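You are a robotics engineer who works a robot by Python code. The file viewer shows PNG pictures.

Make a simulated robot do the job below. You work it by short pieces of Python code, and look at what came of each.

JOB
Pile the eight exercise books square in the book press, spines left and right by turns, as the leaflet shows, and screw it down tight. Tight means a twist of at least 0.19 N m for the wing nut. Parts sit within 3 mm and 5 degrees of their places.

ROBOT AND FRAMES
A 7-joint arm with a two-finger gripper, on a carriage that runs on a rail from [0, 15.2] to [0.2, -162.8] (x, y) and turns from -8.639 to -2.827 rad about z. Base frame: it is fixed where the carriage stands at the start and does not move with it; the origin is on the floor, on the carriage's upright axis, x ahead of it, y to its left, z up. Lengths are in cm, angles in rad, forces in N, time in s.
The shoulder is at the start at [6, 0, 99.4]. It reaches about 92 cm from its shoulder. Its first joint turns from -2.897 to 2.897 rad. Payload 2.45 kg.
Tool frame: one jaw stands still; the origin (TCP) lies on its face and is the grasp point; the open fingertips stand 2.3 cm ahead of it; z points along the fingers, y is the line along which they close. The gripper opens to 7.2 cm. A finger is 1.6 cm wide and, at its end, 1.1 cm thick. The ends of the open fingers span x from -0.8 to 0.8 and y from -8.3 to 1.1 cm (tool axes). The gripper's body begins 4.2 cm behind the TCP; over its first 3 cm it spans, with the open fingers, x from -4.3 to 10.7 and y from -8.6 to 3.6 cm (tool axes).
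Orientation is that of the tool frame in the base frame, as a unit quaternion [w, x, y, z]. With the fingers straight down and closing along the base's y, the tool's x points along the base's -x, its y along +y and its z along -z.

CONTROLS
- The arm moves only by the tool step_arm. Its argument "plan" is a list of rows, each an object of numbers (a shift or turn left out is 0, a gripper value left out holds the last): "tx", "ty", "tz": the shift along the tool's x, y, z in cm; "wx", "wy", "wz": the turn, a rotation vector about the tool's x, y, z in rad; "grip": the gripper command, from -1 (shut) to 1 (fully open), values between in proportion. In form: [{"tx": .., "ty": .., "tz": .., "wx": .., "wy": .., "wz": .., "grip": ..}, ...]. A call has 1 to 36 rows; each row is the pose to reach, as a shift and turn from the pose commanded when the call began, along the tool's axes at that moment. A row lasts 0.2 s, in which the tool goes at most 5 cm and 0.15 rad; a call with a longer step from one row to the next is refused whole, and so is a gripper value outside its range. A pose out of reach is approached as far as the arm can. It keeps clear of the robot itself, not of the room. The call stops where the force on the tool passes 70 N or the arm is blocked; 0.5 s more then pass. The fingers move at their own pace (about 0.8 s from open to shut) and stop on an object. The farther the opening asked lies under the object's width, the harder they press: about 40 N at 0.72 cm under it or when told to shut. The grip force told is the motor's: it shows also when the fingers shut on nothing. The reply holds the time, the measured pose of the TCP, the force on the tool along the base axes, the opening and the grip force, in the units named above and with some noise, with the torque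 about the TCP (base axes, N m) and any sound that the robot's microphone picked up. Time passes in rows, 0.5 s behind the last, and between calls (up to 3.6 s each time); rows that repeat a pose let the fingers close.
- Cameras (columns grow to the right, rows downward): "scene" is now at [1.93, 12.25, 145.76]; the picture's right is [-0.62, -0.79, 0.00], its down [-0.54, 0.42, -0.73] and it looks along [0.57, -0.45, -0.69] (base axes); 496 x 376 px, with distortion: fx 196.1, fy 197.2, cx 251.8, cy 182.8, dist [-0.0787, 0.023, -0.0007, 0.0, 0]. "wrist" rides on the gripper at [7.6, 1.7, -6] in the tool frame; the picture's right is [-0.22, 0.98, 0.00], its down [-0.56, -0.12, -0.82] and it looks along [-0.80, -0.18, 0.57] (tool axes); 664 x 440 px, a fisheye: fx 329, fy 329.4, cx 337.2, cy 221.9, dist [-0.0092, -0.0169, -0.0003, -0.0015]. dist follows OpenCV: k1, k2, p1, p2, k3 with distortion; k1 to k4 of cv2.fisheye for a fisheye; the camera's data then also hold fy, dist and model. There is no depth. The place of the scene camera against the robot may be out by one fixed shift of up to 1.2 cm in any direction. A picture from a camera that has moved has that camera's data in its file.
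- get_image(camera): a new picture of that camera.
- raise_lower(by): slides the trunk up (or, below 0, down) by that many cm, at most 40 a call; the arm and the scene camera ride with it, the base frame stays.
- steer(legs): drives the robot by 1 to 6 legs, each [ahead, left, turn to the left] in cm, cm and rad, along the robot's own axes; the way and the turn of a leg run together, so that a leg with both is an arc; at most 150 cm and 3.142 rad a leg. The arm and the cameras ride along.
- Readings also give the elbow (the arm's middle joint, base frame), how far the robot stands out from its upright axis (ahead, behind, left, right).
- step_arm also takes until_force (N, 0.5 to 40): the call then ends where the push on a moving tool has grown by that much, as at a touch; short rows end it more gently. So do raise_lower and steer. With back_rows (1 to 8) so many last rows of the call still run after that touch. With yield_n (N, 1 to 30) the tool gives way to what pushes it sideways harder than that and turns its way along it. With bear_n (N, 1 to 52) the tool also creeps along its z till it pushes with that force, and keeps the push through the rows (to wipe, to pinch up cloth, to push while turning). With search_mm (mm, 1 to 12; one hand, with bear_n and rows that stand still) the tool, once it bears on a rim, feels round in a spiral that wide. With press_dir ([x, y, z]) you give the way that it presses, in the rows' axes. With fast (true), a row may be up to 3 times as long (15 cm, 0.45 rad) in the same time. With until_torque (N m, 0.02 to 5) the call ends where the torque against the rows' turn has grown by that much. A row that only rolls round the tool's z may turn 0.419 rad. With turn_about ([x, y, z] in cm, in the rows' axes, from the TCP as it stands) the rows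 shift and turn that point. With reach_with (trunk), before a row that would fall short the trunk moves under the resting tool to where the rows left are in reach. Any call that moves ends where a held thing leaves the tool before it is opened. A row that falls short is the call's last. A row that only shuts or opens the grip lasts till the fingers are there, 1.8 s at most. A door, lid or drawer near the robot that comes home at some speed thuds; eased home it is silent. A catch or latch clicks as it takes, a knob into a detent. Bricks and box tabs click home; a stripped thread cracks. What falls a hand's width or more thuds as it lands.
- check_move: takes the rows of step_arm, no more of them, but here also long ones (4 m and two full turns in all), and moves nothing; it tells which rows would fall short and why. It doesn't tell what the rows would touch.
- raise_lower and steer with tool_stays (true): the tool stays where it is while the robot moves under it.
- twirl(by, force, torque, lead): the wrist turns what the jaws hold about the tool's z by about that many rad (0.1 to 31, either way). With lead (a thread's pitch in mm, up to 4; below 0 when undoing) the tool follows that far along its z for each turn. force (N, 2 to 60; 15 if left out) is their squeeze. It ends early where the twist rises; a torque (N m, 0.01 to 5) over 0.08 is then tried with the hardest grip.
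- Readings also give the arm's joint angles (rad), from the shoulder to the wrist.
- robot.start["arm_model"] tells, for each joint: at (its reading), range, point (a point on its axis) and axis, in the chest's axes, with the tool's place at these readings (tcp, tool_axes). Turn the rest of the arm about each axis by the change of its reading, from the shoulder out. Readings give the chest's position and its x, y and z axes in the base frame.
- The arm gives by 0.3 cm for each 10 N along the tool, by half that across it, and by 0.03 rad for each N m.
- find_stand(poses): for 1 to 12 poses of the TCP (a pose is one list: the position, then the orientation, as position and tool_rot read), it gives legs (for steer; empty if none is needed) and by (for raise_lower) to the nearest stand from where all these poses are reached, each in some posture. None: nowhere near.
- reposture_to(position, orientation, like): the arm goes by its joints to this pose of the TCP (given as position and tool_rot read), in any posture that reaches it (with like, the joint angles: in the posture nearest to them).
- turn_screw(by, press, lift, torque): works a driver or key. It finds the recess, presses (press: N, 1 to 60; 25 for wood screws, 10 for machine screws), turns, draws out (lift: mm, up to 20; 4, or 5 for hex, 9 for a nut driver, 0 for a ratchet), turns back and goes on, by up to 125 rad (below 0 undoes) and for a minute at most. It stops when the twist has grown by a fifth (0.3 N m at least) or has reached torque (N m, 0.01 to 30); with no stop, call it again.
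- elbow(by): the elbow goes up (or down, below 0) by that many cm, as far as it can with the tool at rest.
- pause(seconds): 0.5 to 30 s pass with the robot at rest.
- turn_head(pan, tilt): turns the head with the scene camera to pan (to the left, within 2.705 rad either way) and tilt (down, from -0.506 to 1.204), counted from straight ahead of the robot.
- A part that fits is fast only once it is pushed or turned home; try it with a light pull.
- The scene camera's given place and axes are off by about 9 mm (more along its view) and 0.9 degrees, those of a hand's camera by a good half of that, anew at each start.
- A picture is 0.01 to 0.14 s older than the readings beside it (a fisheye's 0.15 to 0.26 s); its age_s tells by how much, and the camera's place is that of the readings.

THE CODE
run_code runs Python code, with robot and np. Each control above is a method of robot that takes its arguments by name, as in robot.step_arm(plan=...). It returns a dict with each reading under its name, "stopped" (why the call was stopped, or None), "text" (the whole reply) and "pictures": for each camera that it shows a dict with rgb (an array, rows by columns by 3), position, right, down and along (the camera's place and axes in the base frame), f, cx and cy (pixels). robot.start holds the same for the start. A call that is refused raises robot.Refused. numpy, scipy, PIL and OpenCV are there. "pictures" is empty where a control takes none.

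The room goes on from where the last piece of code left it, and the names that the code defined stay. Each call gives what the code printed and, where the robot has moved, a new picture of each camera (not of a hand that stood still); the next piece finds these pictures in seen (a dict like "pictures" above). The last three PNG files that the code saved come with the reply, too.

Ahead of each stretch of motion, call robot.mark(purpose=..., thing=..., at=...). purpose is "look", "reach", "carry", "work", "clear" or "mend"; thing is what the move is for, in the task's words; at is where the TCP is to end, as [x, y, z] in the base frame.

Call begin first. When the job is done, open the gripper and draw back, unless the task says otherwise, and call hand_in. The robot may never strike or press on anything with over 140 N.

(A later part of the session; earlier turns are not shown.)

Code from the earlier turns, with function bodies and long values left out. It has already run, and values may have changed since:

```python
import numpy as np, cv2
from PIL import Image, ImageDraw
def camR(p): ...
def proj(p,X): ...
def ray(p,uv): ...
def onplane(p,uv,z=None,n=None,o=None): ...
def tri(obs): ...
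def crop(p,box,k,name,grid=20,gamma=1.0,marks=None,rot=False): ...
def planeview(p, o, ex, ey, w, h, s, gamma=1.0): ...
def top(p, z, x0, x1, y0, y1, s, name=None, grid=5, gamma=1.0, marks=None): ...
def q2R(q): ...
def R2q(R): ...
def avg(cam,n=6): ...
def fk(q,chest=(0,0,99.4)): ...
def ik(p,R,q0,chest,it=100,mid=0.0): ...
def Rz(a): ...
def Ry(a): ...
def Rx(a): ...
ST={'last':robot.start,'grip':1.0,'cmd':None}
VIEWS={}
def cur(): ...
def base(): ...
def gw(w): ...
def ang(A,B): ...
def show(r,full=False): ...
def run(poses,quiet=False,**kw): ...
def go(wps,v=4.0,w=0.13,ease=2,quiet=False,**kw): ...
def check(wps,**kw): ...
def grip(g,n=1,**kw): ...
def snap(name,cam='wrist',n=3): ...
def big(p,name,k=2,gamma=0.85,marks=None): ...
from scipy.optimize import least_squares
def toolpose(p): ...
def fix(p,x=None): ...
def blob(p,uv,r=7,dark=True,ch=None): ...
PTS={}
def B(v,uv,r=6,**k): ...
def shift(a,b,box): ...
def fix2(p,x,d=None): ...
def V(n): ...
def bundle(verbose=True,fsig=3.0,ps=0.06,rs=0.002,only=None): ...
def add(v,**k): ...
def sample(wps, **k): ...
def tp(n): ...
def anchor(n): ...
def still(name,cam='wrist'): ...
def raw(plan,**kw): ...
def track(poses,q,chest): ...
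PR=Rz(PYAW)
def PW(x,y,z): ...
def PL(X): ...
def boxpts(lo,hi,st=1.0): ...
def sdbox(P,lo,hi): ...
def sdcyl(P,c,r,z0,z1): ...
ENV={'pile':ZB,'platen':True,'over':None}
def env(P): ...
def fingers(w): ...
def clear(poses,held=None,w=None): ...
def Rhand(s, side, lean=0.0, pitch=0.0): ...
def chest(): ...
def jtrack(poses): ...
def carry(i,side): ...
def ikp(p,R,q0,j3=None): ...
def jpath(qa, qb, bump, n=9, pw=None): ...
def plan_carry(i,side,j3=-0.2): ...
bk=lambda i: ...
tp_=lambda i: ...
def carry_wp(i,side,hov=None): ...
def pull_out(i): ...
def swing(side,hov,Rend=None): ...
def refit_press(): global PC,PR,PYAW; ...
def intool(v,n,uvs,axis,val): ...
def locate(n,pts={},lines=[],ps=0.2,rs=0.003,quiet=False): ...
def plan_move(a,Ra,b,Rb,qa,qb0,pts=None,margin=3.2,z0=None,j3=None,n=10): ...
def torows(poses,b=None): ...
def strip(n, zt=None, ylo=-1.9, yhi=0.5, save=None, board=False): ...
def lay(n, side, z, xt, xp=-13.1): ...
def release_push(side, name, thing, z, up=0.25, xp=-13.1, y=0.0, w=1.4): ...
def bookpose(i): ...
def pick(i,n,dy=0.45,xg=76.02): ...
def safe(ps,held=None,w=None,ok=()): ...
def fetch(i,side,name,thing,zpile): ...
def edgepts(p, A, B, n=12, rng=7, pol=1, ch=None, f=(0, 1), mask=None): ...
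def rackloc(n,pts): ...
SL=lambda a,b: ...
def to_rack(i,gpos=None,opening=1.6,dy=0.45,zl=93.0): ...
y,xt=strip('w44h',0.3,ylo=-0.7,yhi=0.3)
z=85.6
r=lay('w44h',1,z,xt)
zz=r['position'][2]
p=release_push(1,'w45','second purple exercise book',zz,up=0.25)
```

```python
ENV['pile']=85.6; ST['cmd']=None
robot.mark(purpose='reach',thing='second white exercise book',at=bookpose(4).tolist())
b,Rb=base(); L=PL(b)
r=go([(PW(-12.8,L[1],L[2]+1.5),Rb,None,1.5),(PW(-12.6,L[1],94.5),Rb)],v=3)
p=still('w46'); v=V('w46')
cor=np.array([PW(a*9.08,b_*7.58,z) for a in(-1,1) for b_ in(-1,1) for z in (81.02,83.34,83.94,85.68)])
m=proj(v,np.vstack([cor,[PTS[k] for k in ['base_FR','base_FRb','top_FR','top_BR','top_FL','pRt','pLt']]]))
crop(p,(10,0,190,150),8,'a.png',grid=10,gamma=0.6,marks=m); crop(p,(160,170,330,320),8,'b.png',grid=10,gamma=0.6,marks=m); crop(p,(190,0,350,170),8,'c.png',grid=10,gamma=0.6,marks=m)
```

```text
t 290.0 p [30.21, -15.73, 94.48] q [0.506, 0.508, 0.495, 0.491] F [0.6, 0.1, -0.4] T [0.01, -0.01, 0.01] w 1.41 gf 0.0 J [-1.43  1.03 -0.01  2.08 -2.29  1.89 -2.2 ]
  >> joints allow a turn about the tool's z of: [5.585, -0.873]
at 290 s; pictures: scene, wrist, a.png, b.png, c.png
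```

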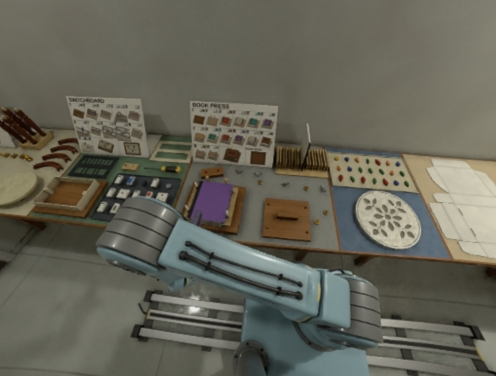

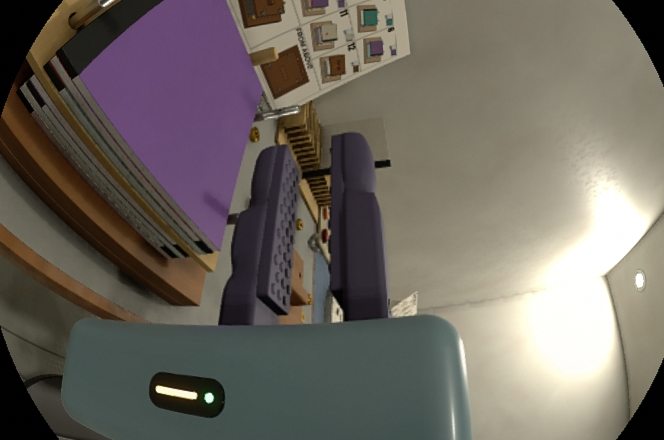

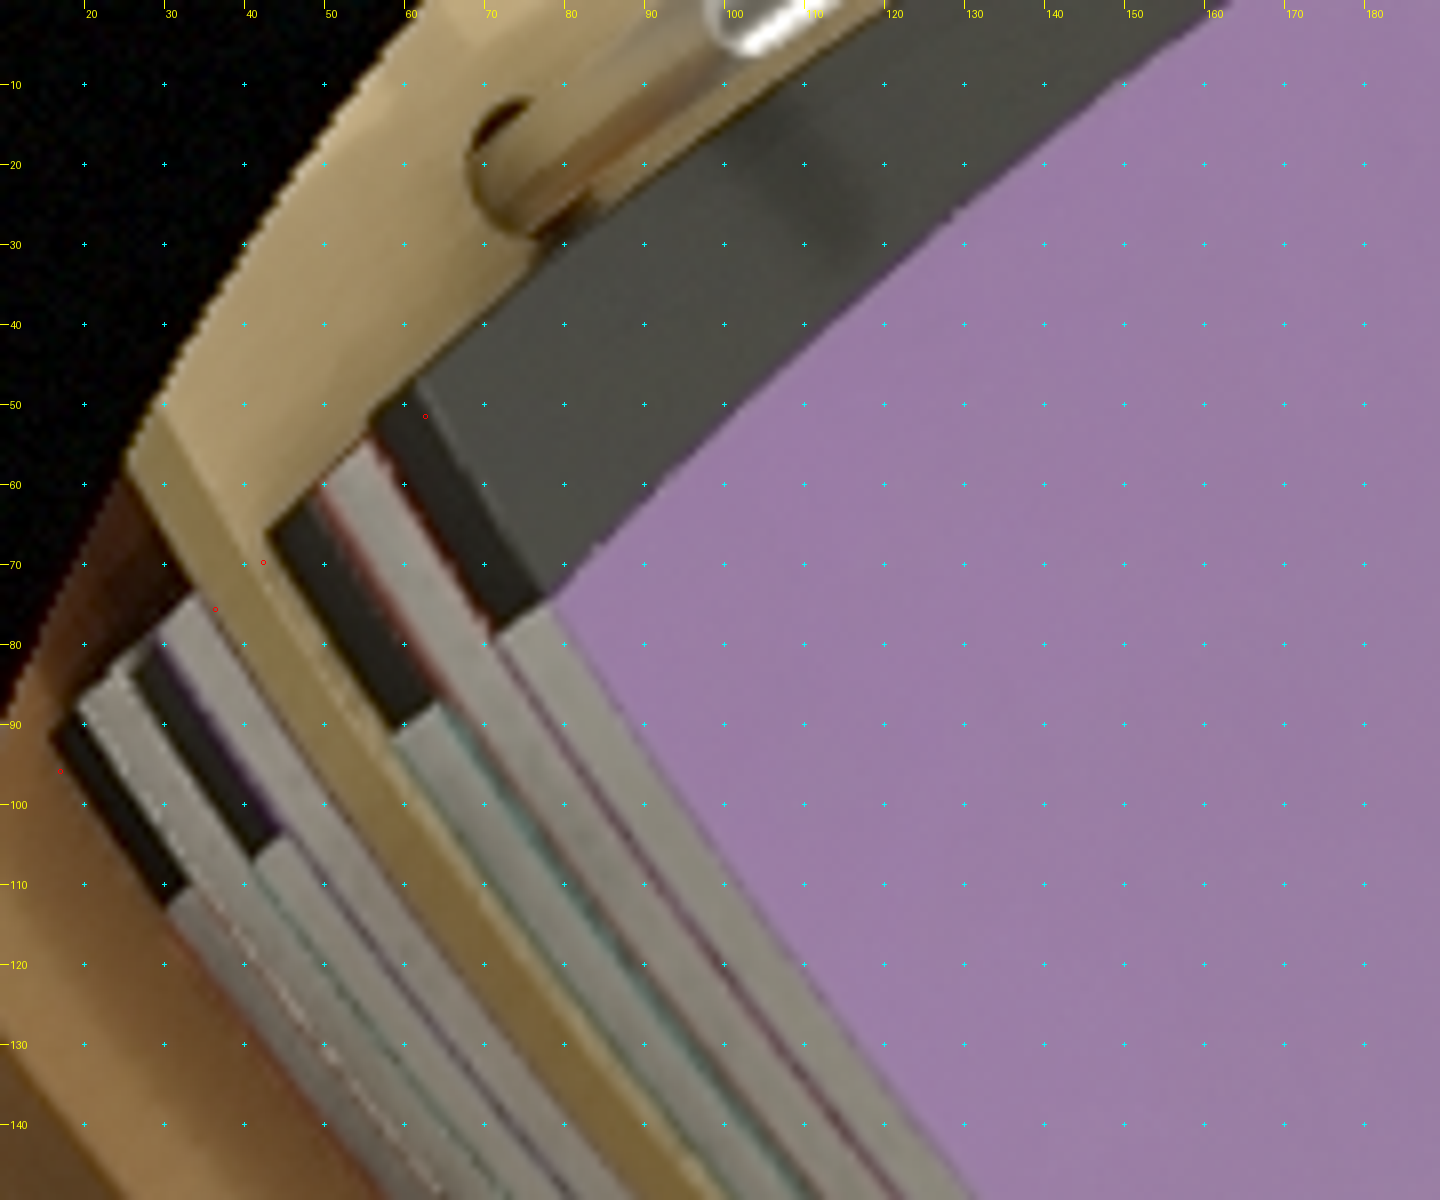

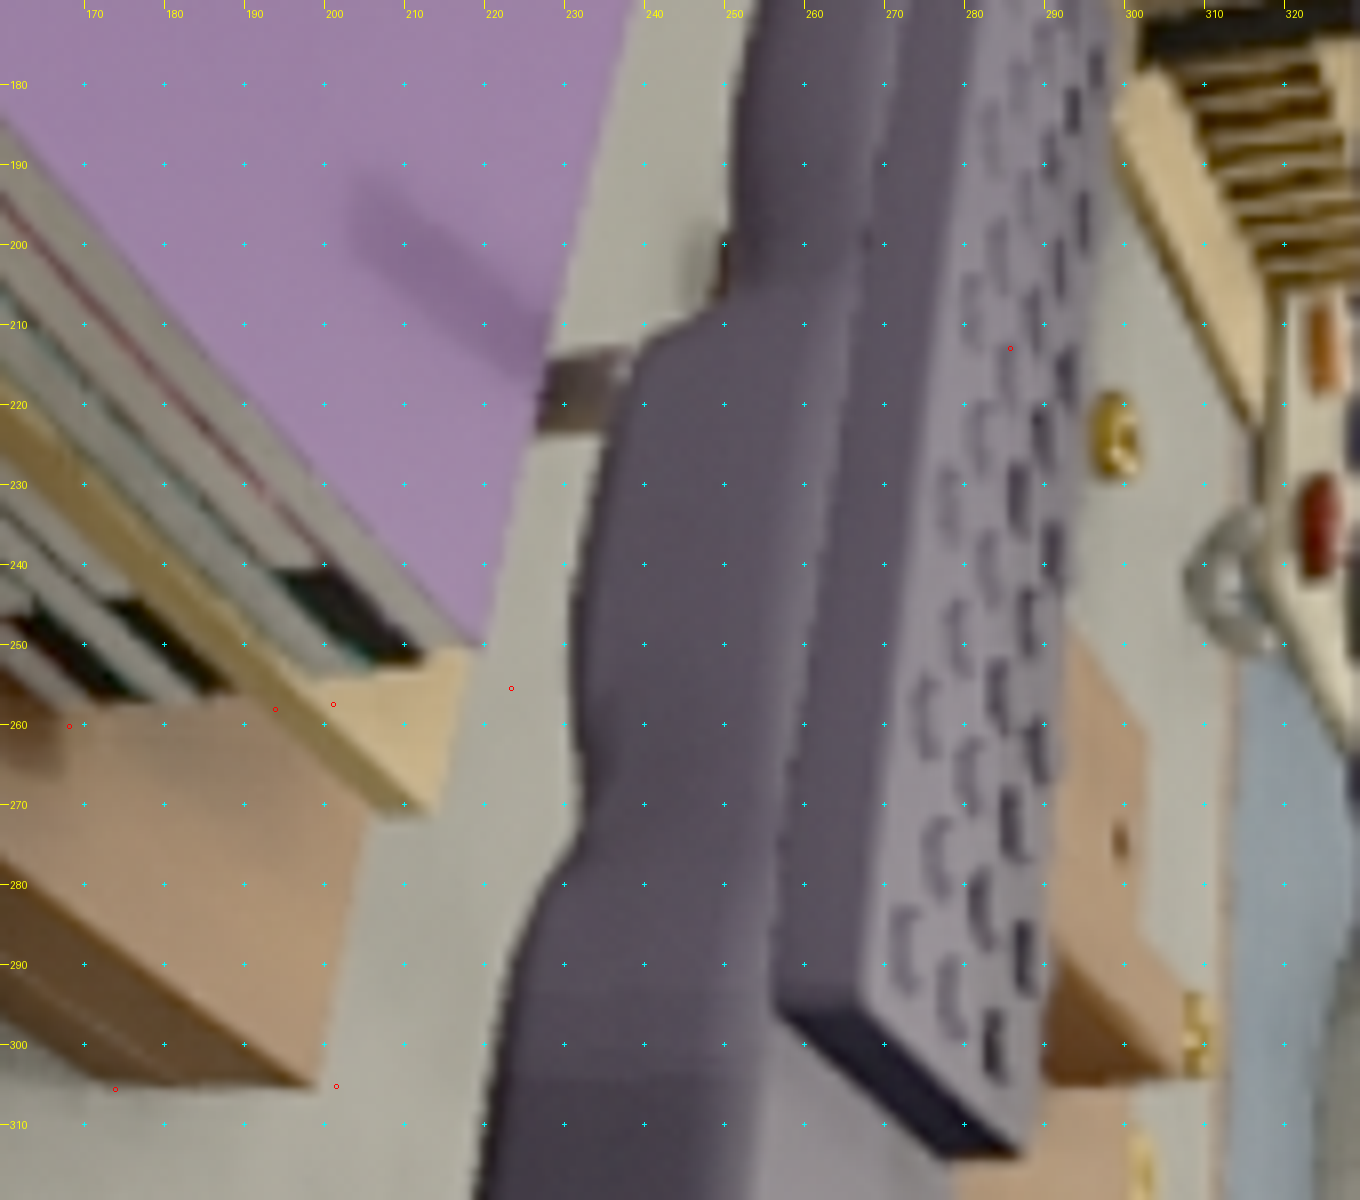

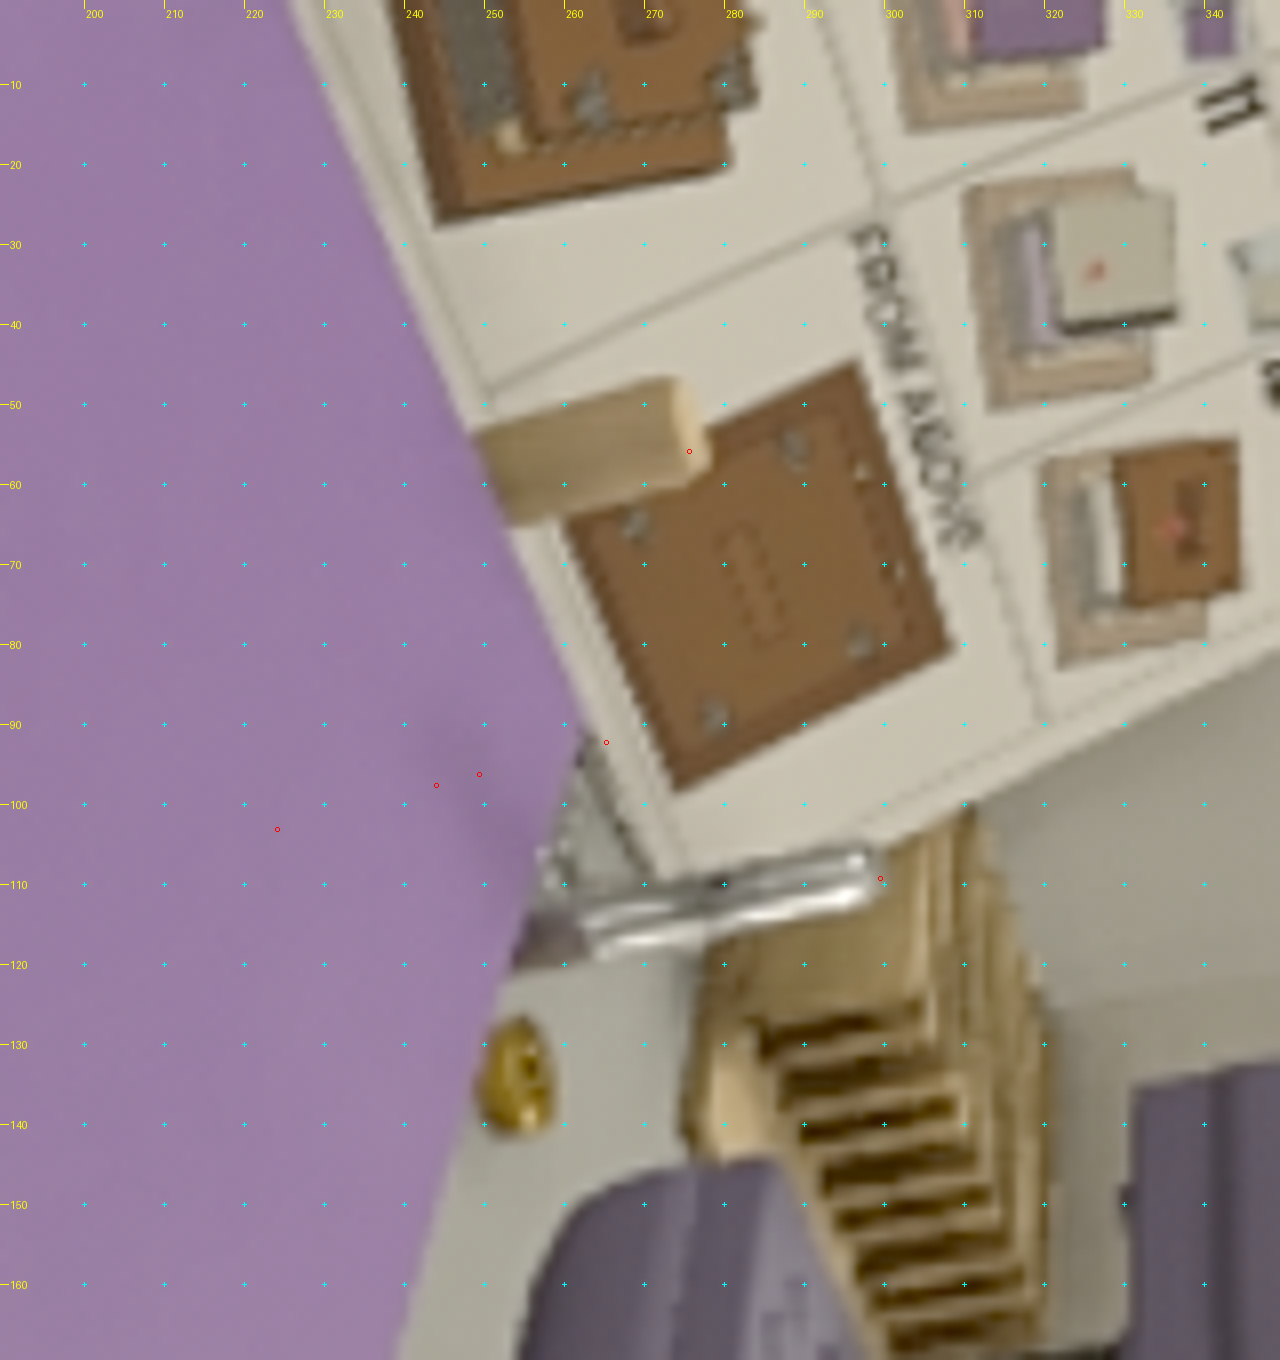

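```python
v=V('w46'); A,B_=PW(-10.45,-11,81.02),PW(-10.45,5,81.02); e=edgepts(v,A,B_,10,5,pol=0,ch=0)
locate('w46',{'base_FR':(199.3,305.5),'base_FRb':(173,305),'top_BR':(298.5,109),'w1':(255.5,133.5),'w2':(299.7,224)},[SL(-1,-1)+([(232,218.4)],),SL(1,-1)+([(258,117),(280,112.5)],),SL(-1,1)+([(78,18.6),(98,4.2)],),(A,B_,e)],ps=0.15)
v=V('w46'); T=0.575
def at(uv,z): return PL(onplane(v,np.array(uv,float),z)).round(2).tolist()
print('FL: red1 bottom',at((15.7,91.5),81.02),'teal5 bottom',at((42.7,66),83.92),'purple7 top',at((61,46.5),83.92+3*T),'purple7 bottom',at((55.3,52),83.92+2*T),'purple4 top',at((34,73.5),83.32))
print('FR: red1 bottom',at((167,258.7),81.02),'teal5 bottom',at((199,254.3),83.92),'red6 top',at((212.7,252.3),83.92+2*T),'purple7 top',at((219.7,251),83.92+3*T),'board top',at((213.5,271.3),83.92))
print('BR: purple7',at((262.7,90.3),83.92+3*T),'back edge',at((225.5,0),83.92+3*T), 'left edge',at((118,0),83.92+3*T))
print('peg axis', proj(v,np.array([PW(9.895,-4.225,z) for z in (85.3,86,87.7)])))
def leanR(n,uv):
    vv=V(n); X=onplane(vv,np.array(uv,float),n=PR[:,1],o=PW(0,-4.225,0)); return PL(X).round(2).tolist()
print('peg, taken on its hole plane',leanR('w46',[(251,59.5),(275.8,52.5)]))
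for n,uv in [('w24',[(363,40.5),(434.7,36.5)]),('w30',[(330,45),(386.3,35.5)]),('w41',[(329,42.5),(366,36)]),('w45',[(329,45),(353.3,41)])]: print(n,leanR(n,uv))
```

```text
w46 shift [ 0.05 -0.09  0.01] [-3.9 -0.4  0. ] res [[0.2, -0.2, -1.2, 0.7, -0.3, -0.1, 0.2, 0.5, 0.3, -0.2], [-0.8], [-0.0, 0.3], [-0.5, 0.5], [-0.3, -0.3, -0.2, -0.2, -0.2, -0.2, 0.1, 0.1, 0.1, 0.1]] tool in press [-12.459   0.202  94.576]
FL: red1 bottom [-8.94, 7.68, 81.02] teal5 bottom [-8.87, 7.58, 83.92] purple7 top [-8.92, 7.69, 85.64] purple7 bottom [-8.82, 7.67, 85.07] purple4 top [-9.04, 7.62, 83.32]
FR: red1 bottom [-8.93, -7.65, 81.02] teal5 bottom [-8.88, -7.54, 83.92] red6 top [-8.88, -7.44, 85.07] purple7 top [-8.88, -7.36, 85.64] board top [-9.09, -9.56, 83.92]
BR: purple7 [9.02, -7.35, 85.64] back edge [9.05, 2.75, 85.64] left edge [-4.19, 7.78, 85.64]
peg axis [[250.362  60.976]
 [257.063  59.116]
 [273.774  54.716]]
peg, taken on its hole plane [[10.22, -4.22, 85.29], [10.32, -4.22, 87.83]]
w24 [[9.65, -4.22, 81.58], [9.81, -4.22, 87.67]]
w30 [[9.51, -4.22, 82.75], [9.71, -4.23, 87.65]]
w41 [[9.89, -4.22, 84.55], [9.94, -4.22, 87.82]]
w45 [[10.3, -4.23, 85.6], [10.24, -4.23, 87.77]]
at 290 s; pictures: none, as the robot has not moved
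```

```python
def fitbook(n,z0,x0=(0.15,0.1,0.0),L=18.12,W=15.18,sides='FBLR',rng=4,ch=None,name=None,fr={}):
    v=V(n); par=np.array(list(x0)+[z0])
    def corners(q): 
        c,s=np.cos(q[2]),np.sin(q[2]); return {k:PW(q[0]+c*a*L/2-s*b*W/2,q[1]+s*a*L/2+c*b*W/2,q[3]) for k,(a,b) in dict(FL=(-1,1),FR=(-1,-1),BL=(1,1),BR=(1,-1)).items()}
    E=dict(F=('FL','FR'),B=('BL','BR'),L=('FL','BL'),R=('FR','BR'))
    vv=dict(v); 
    if ch is not None: vv['rgb']=np.repeat(ch(v['rgb'])[...,None],3,2)
    for it in range(2):
        C=corners(par); obs={k:edgepts(vv,C[E[k][0]],C[E[k][1]],24,rng if it==0 else 2.5,pol=0,ch=0,f=fr.get(k,(0.03,0.97))) for k in sides}
        def res(q):
            C=corners(q); o=[]
            for k,e in obs.items():
                if len(e)==0: continue
                nn=np.cross(C[E[k][0]]-v['position'],C[E[k][1]]-v['position']); o.append(ray(v,e)@(nn/np.linalg.norm(nn))*329)
            return np.r_[np.concatenate(o),(q[3]-z0)/0.1]
        s=least_squares(res,par,loss='cauchy',f_scale=0.5); par=s.x
    print(n,'centre',par[:2].round(2),'yaw deg',np.degrees(par[2]).round(2),'z',par[3].round(2),{k:len(e) for k,e in obs.items()},'med res',np.median(np.abs(s.fun)).round(2))
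    if name: big(v,name,marks=np.vstack([e for e in obs.values() if len(e)]+[proj(v,np.array(list(corners(par).values())))]))
    return par
fitbook('w46',85.6,fr={'L':(0.02,0.25),'F':(0.12,0.97)},ch=lambda a:a[...,2]*1.5-a[...,1]*1.0+60,name='a.png')
v=V('w46'); st=np.array([PW(-5.8,8.26+d,85.6) for d in(-0.4,0,0.4)]+[PW(x,y,85.6) for x in(-8.5,-7,-5.8,-4.5) for y in(7.59,7.86)])
crop(v,(50,0,140,60),14,'b.png',grid=10,gamma=0.7,marks=proj(v,st))
```

```text
w46 centre [0.28 0.05] yaw deg 0.15 z 85.53 {'F': 24, 'B': 16, 'L': 23, 'R': 24} med res 0.17
at 290 s; pictures: a.png, b.png
```

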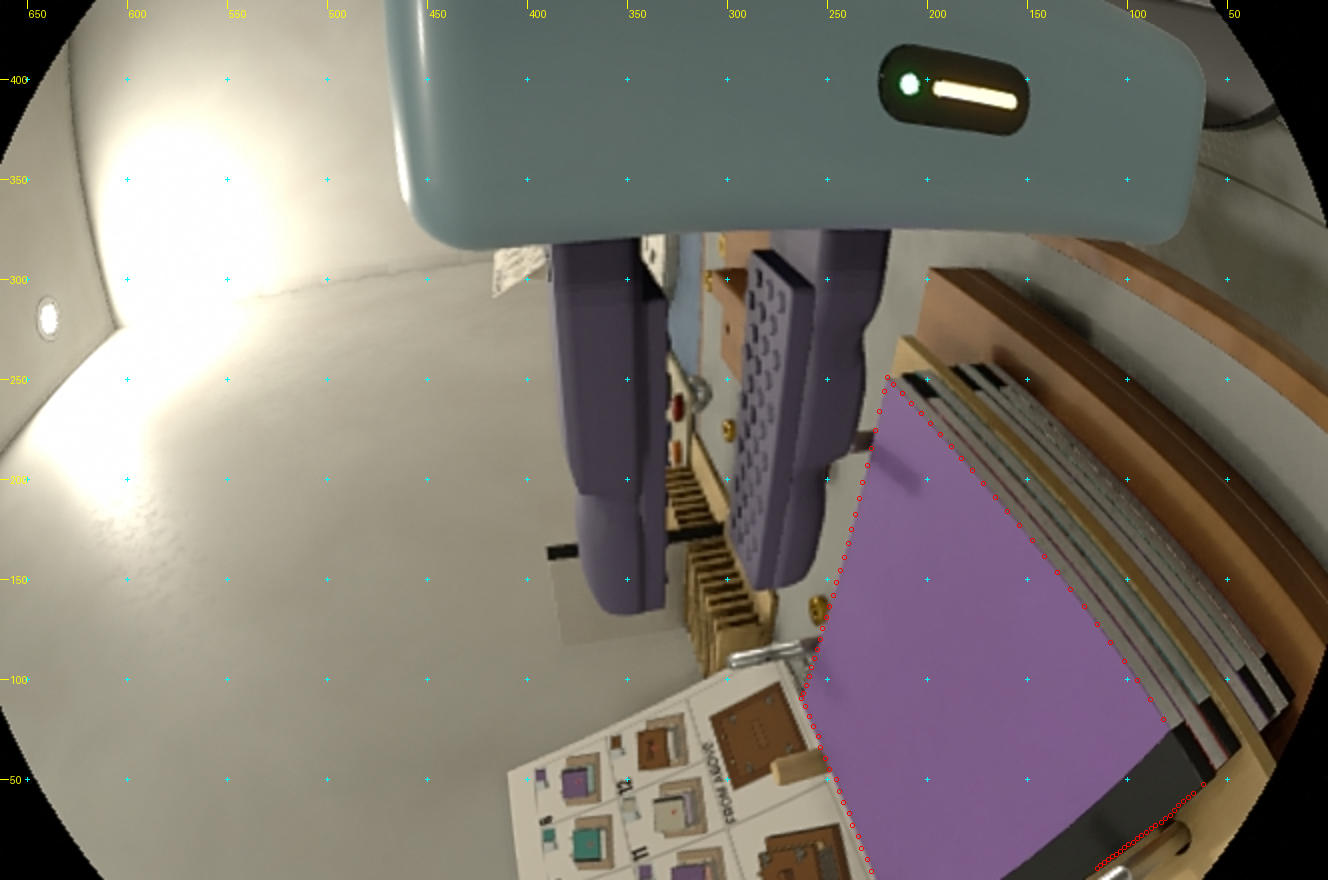

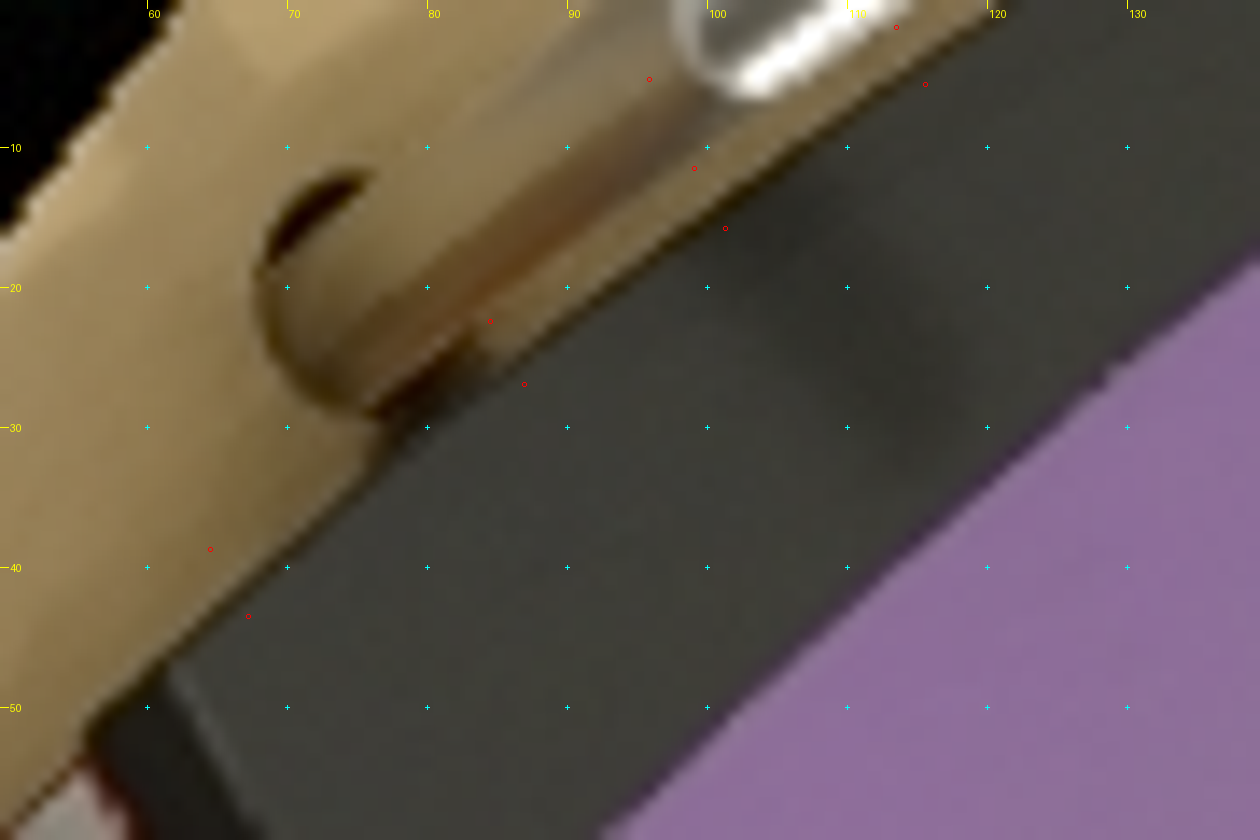

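```python
import inspect
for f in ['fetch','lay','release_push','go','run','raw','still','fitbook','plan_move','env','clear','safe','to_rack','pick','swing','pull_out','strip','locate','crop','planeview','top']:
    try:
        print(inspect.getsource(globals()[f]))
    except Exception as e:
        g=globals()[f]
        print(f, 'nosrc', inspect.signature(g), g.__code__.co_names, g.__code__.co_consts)
print({k:np.round(v,2).tolist() for k,v in PTS.items()})
print(list(VIEWS.keys()))
```

```text
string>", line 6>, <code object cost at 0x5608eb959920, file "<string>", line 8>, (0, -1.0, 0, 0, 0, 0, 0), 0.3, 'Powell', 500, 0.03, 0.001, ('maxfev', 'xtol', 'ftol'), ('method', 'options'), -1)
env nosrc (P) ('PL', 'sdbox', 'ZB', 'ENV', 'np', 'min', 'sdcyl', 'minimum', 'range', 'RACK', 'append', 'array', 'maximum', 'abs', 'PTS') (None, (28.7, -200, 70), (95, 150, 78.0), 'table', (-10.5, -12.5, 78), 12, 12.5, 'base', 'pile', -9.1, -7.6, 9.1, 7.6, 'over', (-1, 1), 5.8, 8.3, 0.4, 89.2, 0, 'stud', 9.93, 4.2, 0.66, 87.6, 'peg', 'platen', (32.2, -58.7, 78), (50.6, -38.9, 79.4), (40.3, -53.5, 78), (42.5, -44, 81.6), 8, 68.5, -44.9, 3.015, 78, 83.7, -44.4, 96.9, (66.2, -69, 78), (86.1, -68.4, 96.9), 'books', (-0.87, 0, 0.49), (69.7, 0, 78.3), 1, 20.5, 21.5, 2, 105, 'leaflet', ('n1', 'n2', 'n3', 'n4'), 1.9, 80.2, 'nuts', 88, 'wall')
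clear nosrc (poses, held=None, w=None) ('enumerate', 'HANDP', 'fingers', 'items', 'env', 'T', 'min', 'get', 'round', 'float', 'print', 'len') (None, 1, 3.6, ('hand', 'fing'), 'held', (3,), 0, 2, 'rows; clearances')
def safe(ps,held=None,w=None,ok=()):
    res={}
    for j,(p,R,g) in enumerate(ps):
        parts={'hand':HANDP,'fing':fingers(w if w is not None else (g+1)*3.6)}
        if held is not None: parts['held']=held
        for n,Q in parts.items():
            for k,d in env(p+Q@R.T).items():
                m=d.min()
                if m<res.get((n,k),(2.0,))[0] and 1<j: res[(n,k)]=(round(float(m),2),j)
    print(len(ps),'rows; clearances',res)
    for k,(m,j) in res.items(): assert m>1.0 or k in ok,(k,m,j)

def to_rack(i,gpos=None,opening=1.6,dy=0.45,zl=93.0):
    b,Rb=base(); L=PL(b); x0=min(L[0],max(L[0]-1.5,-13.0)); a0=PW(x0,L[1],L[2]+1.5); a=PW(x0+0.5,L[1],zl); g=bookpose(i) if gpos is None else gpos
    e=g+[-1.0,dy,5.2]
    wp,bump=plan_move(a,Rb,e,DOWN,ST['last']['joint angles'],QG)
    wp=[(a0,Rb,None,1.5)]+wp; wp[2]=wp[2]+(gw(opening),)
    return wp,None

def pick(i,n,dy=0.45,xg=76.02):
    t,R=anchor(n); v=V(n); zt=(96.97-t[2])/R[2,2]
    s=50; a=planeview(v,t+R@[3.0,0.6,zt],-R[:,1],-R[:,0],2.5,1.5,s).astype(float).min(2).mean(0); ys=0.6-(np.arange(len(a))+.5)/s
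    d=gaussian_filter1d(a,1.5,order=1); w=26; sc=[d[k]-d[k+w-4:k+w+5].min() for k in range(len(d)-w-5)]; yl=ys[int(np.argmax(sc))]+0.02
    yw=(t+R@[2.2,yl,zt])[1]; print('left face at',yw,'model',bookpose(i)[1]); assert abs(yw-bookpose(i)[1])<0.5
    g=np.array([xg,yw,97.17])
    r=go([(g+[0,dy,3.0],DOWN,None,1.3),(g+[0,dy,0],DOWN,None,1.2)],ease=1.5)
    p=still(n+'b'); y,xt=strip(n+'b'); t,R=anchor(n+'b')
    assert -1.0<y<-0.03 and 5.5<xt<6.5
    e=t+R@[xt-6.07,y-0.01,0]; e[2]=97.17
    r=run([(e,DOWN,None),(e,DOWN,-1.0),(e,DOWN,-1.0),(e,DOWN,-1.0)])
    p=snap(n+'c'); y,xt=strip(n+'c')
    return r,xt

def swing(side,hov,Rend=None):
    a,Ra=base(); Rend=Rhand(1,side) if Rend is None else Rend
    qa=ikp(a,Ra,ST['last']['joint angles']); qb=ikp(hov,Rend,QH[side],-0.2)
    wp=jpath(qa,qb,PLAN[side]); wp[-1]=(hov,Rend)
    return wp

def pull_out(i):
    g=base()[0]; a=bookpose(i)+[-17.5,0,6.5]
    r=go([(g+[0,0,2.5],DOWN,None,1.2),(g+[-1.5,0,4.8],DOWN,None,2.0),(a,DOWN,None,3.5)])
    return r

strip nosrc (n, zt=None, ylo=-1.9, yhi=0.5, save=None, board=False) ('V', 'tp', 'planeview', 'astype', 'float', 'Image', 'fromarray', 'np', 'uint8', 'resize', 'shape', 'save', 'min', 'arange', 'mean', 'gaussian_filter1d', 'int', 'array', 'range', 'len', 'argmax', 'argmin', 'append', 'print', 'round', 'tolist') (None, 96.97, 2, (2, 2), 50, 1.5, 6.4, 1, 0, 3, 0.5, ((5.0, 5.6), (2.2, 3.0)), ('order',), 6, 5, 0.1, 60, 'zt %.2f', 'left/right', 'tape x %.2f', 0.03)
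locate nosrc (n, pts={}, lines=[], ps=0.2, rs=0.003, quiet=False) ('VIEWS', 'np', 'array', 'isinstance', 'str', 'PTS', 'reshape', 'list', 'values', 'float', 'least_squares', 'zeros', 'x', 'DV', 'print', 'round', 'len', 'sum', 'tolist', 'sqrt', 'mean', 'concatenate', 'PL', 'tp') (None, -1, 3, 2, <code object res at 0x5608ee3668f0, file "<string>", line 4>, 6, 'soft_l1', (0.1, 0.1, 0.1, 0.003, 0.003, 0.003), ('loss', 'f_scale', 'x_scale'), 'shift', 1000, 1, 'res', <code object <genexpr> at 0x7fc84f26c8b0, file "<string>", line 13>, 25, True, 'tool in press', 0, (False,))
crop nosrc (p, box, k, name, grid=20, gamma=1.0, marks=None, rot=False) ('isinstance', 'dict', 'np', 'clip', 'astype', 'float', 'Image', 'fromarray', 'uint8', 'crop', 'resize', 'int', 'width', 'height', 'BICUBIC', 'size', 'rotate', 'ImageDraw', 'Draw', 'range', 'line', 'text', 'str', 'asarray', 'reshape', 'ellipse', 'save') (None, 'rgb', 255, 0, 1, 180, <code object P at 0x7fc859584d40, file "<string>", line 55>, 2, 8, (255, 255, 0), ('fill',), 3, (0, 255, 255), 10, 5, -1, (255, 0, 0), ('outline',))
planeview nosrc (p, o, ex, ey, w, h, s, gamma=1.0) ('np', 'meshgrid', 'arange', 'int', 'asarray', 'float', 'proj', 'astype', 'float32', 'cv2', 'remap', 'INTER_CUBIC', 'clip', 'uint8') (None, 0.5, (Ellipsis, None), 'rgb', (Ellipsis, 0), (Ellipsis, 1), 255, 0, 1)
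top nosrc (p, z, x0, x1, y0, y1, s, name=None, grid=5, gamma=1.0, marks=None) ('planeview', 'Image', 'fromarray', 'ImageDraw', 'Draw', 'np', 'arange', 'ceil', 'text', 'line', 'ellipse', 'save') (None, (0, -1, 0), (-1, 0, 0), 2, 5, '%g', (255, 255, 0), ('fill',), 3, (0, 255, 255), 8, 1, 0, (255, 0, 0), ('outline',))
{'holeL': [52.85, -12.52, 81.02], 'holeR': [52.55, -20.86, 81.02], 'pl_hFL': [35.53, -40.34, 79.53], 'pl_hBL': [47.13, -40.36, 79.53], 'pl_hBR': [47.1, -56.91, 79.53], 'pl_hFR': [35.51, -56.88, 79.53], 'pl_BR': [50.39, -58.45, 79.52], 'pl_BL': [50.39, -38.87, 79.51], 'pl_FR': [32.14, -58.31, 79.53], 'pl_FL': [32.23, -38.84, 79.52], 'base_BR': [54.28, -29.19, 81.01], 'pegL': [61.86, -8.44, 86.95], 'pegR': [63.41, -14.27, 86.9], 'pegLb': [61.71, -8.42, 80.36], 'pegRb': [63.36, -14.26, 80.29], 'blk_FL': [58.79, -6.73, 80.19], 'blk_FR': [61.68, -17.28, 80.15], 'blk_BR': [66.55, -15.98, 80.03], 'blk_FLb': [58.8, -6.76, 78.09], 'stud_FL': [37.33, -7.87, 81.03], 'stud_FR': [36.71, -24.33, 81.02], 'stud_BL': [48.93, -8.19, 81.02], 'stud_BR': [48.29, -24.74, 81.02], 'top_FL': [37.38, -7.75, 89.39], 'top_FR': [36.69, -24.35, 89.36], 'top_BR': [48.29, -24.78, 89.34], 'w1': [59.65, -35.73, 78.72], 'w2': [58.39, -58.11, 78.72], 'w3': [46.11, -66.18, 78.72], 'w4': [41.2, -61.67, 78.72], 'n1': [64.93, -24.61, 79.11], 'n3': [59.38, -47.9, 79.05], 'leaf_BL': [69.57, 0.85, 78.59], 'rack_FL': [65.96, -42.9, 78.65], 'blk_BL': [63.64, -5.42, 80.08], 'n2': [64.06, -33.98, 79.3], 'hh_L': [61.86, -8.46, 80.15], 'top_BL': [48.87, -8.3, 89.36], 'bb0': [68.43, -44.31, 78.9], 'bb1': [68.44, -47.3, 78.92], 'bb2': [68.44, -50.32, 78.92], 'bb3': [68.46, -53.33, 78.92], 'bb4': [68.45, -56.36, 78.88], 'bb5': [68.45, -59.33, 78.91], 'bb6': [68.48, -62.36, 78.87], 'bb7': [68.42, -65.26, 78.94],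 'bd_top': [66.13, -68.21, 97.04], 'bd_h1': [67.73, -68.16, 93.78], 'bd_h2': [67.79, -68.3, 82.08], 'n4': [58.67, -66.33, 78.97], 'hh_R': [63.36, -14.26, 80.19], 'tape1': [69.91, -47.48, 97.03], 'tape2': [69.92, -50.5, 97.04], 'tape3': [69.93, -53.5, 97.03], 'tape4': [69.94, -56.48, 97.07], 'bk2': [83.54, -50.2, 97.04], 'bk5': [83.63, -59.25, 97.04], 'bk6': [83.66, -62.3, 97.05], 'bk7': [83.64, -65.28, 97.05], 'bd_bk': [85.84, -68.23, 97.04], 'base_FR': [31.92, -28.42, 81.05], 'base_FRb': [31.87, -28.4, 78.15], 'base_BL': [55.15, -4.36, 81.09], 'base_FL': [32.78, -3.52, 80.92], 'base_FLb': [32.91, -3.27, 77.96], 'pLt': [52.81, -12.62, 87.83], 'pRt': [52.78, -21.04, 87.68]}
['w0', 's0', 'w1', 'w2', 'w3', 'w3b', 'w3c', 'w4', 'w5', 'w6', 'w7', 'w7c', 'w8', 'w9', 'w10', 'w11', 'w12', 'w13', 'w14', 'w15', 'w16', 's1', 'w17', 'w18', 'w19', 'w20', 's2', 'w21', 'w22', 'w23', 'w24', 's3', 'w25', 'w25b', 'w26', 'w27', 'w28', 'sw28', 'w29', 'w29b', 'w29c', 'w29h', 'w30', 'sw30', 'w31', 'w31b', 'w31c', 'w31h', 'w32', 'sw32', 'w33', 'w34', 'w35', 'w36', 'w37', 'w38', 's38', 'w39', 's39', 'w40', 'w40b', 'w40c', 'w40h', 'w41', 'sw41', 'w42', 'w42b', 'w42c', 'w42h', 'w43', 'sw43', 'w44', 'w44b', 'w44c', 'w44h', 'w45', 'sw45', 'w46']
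at 290 s; pictures: none, as the robot has not moved
```

```python
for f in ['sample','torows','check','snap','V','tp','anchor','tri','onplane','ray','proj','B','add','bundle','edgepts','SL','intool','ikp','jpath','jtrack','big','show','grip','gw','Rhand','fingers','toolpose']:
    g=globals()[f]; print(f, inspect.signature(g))
Image.fromarray(VIEWS['w46']['rgb']).resize((1328,880),Image.BICUBIC).save('a.png')
p=robot.get_image(camera='scene'); pp=p['pictures']['scene'] if 'pictures' in p else p
Image.fromarray(pp['rgb']).resize((1488,1128),Image.BICUBIC).save('b.png')
```

```text
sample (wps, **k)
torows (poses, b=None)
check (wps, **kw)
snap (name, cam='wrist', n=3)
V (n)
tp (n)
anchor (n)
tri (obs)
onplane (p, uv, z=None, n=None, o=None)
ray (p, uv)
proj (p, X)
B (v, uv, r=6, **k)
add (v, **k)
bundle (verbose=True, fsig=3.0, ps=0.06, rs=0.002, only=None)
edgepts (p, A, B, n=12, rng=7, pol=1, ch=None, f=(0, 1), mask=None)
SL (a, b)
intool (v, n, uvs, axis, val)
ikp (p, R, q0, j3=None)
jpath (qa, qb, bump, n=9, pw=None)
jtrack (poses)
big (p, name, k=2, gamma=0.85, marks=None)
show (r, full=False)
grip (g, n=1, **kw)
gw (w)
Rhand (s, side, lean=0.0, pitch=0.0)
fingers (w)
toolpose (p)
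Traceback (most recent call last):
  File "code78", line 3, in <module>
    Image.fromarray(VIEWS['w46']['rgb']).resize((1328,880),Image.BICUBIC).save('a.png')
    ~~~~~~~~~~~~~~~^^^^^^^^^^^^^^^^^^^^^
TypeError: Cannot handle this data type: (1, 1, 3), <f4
at 290 s; pictures: none, as the robot has not moved
```

```python
big(VIEWS['w46'],'a.png')
s=snap('s46','scene'); big(s,'b.png',k=3)
```

```text
at 290 s; pictures: a.png, b.png
```

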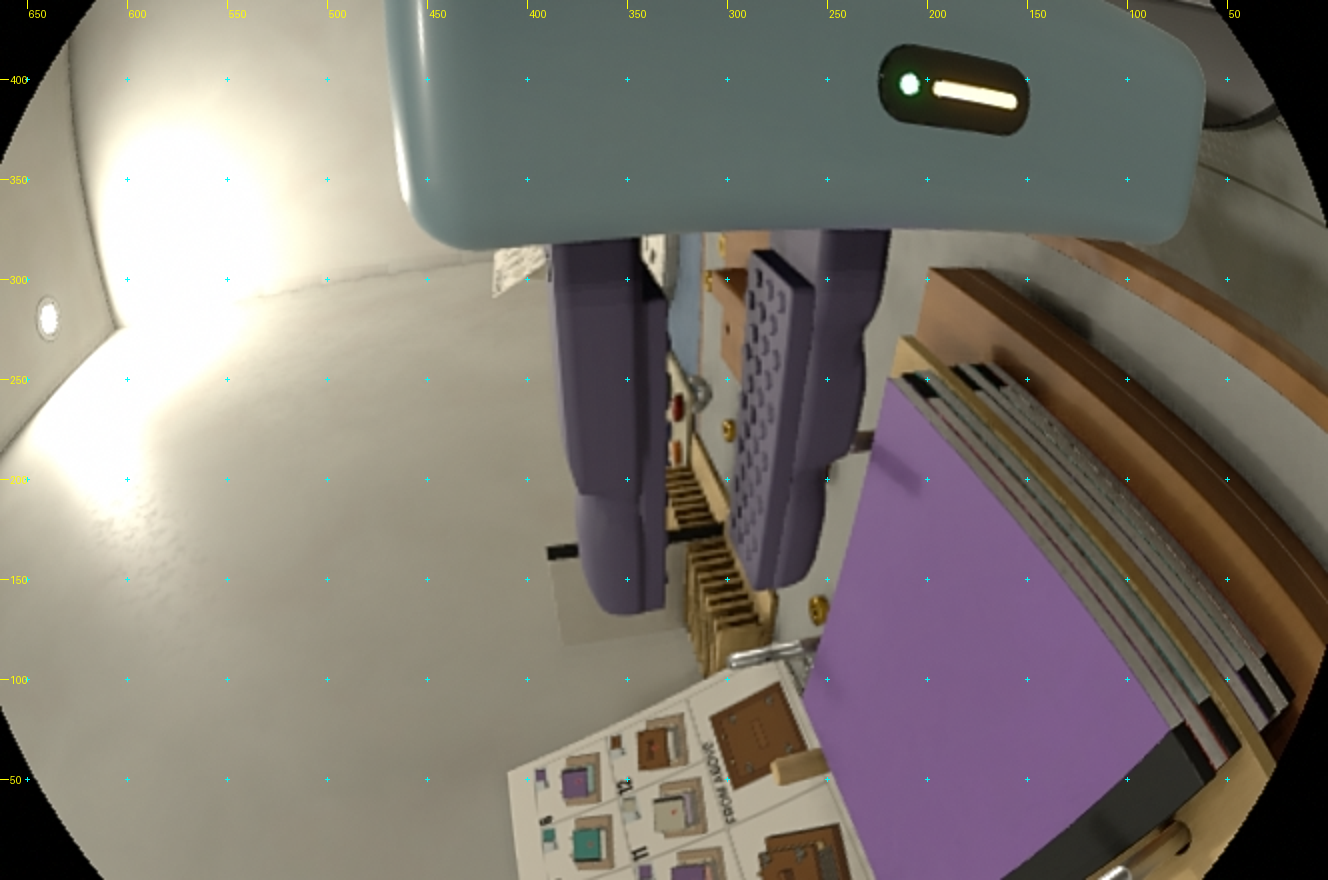

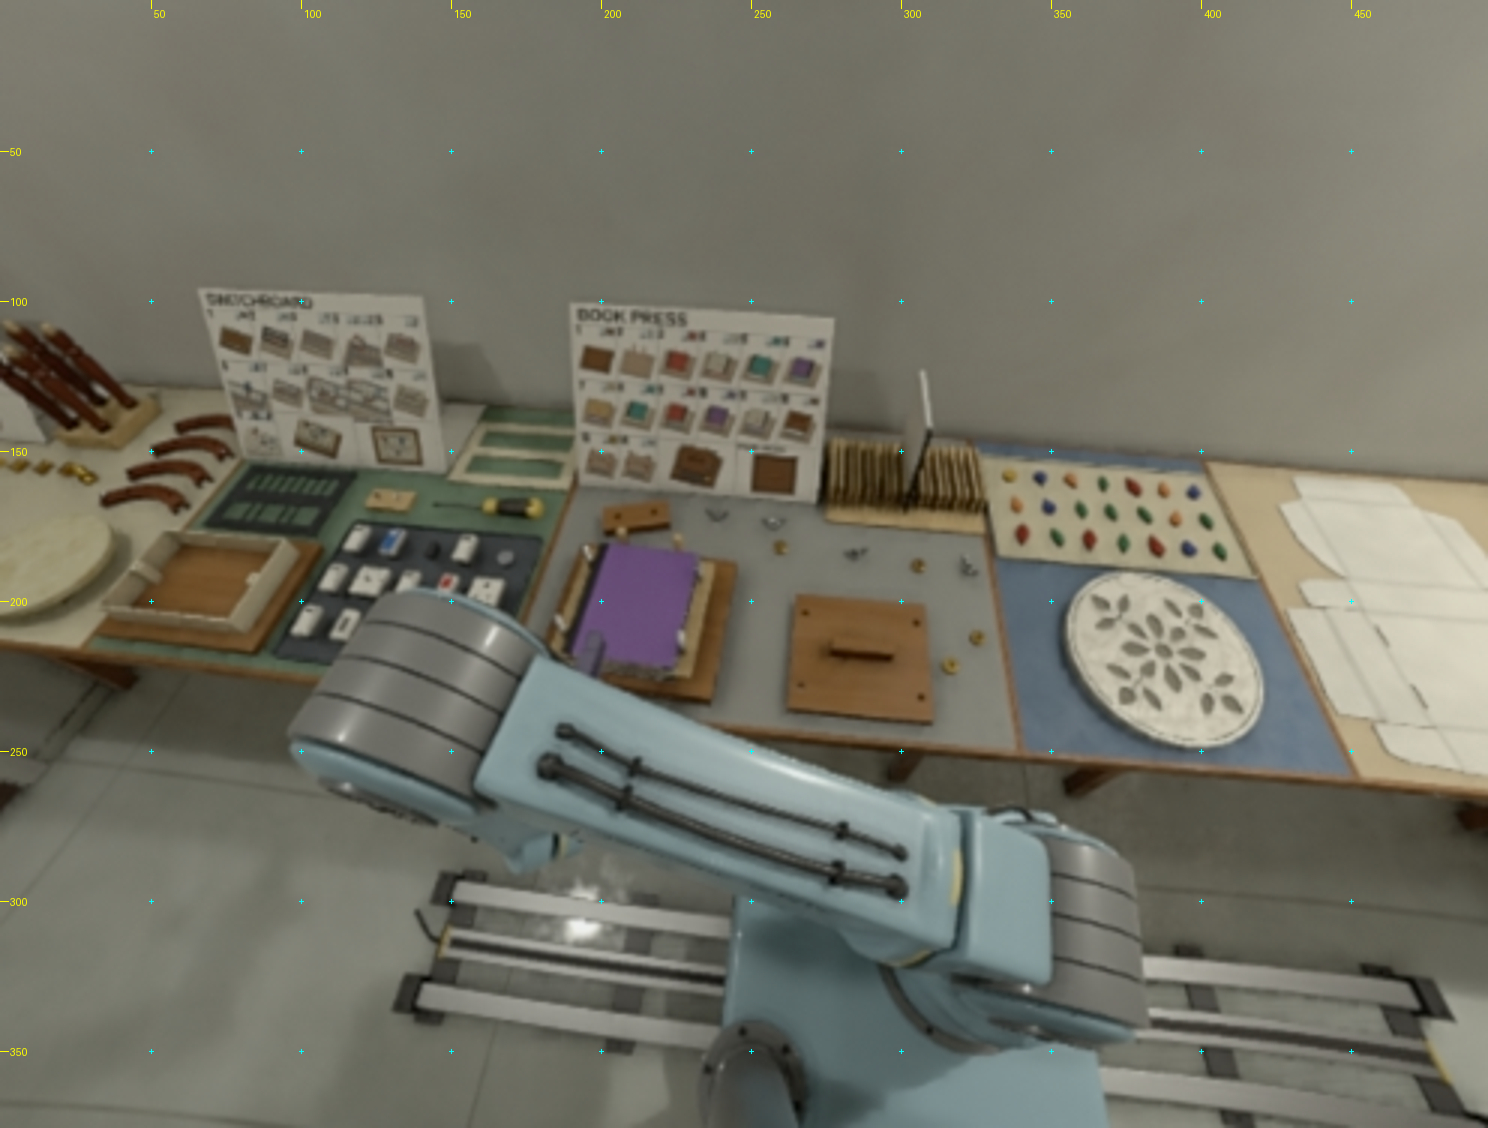

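```python
try:
    xt,z=fetch(4,-1,'w47','second white exercise book',85.55)
    print(xt,z)
except AssertionError as e:
    import traceback; traceback.print_exc()
```

```text
33 rows; clearances {}
t 297.4 p [75.13, -55.77, 102.72] q [0.0, 0.0, 1.0, -0.002] F [0.7, -0.1, -0.4] T [0.01, -0.03, 0.05] w 1.59 gf 0.0 J [ 0.15  1.07  0.43  0.83 -0.84  1.55 -0.28]
  >> joints allow a turn about the tool's z of: [4.538, -2.793]
left face at -56.13711476880105 model -56.22
t 299.7 p [75.91, -55.54, 97.14] q [0.001, -0.001, 1.0, 0.002] F [0.5, -0.9, -0.6] T [0.0, 0.0, 0.0] w 1.59 gf 0.1 J [ 0.14  1.15  0.42  0.82 -0.82  1.46 -0.24]
  >> joints allow a turn about the tool's z of: [4.014, -2.793]
w47b zt 0.09 left/right [[-0.45, -0.95], [-0.45, -0.99]] tape x 6.05
t 301.4 p [76.07, -56.17, 97.19] q [0.004, 0.002, 1.0, 0.002] F [-0.5, -0.4, 0.2] T [-0.02, -0.08, 0.0] w 0.58 gf 38.9 J [ 0.15  1.14  0.42  0.84 -0.82  1.44 -0.23]
  >> mean force: [0.51, 0.08, 0.24]
  >> joints allow a turn about the tool's z of: [4.014, -2.793]
w47c zt 0.25 left/right [[0.01, -0.59], [0.03, -0.51]] tape x 6.05
t 304.0 p [58.47, -56.33, 103.57] q [0.003, 0.003, 1.0, 0.002] F [0.4, -0.2, -1.2] T [0.01, 0.0, -0.01] w 0.58 gf 38.9 J [ 0.39  0.66  0.56  1.72 -0.7   1.02  0.09]
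  >> joints allow a turn about the tool's z of: [5.236, -3.316]
18 rows; clearances {('held', 'stud'): (1.51, 14)}
t 308.0 p [29.74, -15.79, 91.44] q [-0.491, 0.488, -0.509, 0.511] F [0.1, -0.2, -1.0] T [0.01, 0.09, 0.01] w 0.58 gf 39.1 J [-1.48  1.12 -0.06  2.04 -2.22  1.85  1.01]
  >> joints allow a turn about the tool's z of: [2.443, -3.491]
w47h zt 0.30 left/right [[-0.01, -0.49], [-0.53, -0.93]] tape x 6.05
tape 6.050000000000001 6.050000000000001 hover [-12.967   0.034  91.332] [ 1.    -0.009  0.006]
6.050000000000001 85.55
at 308 s; pictures: scene, wrist, c.png
```

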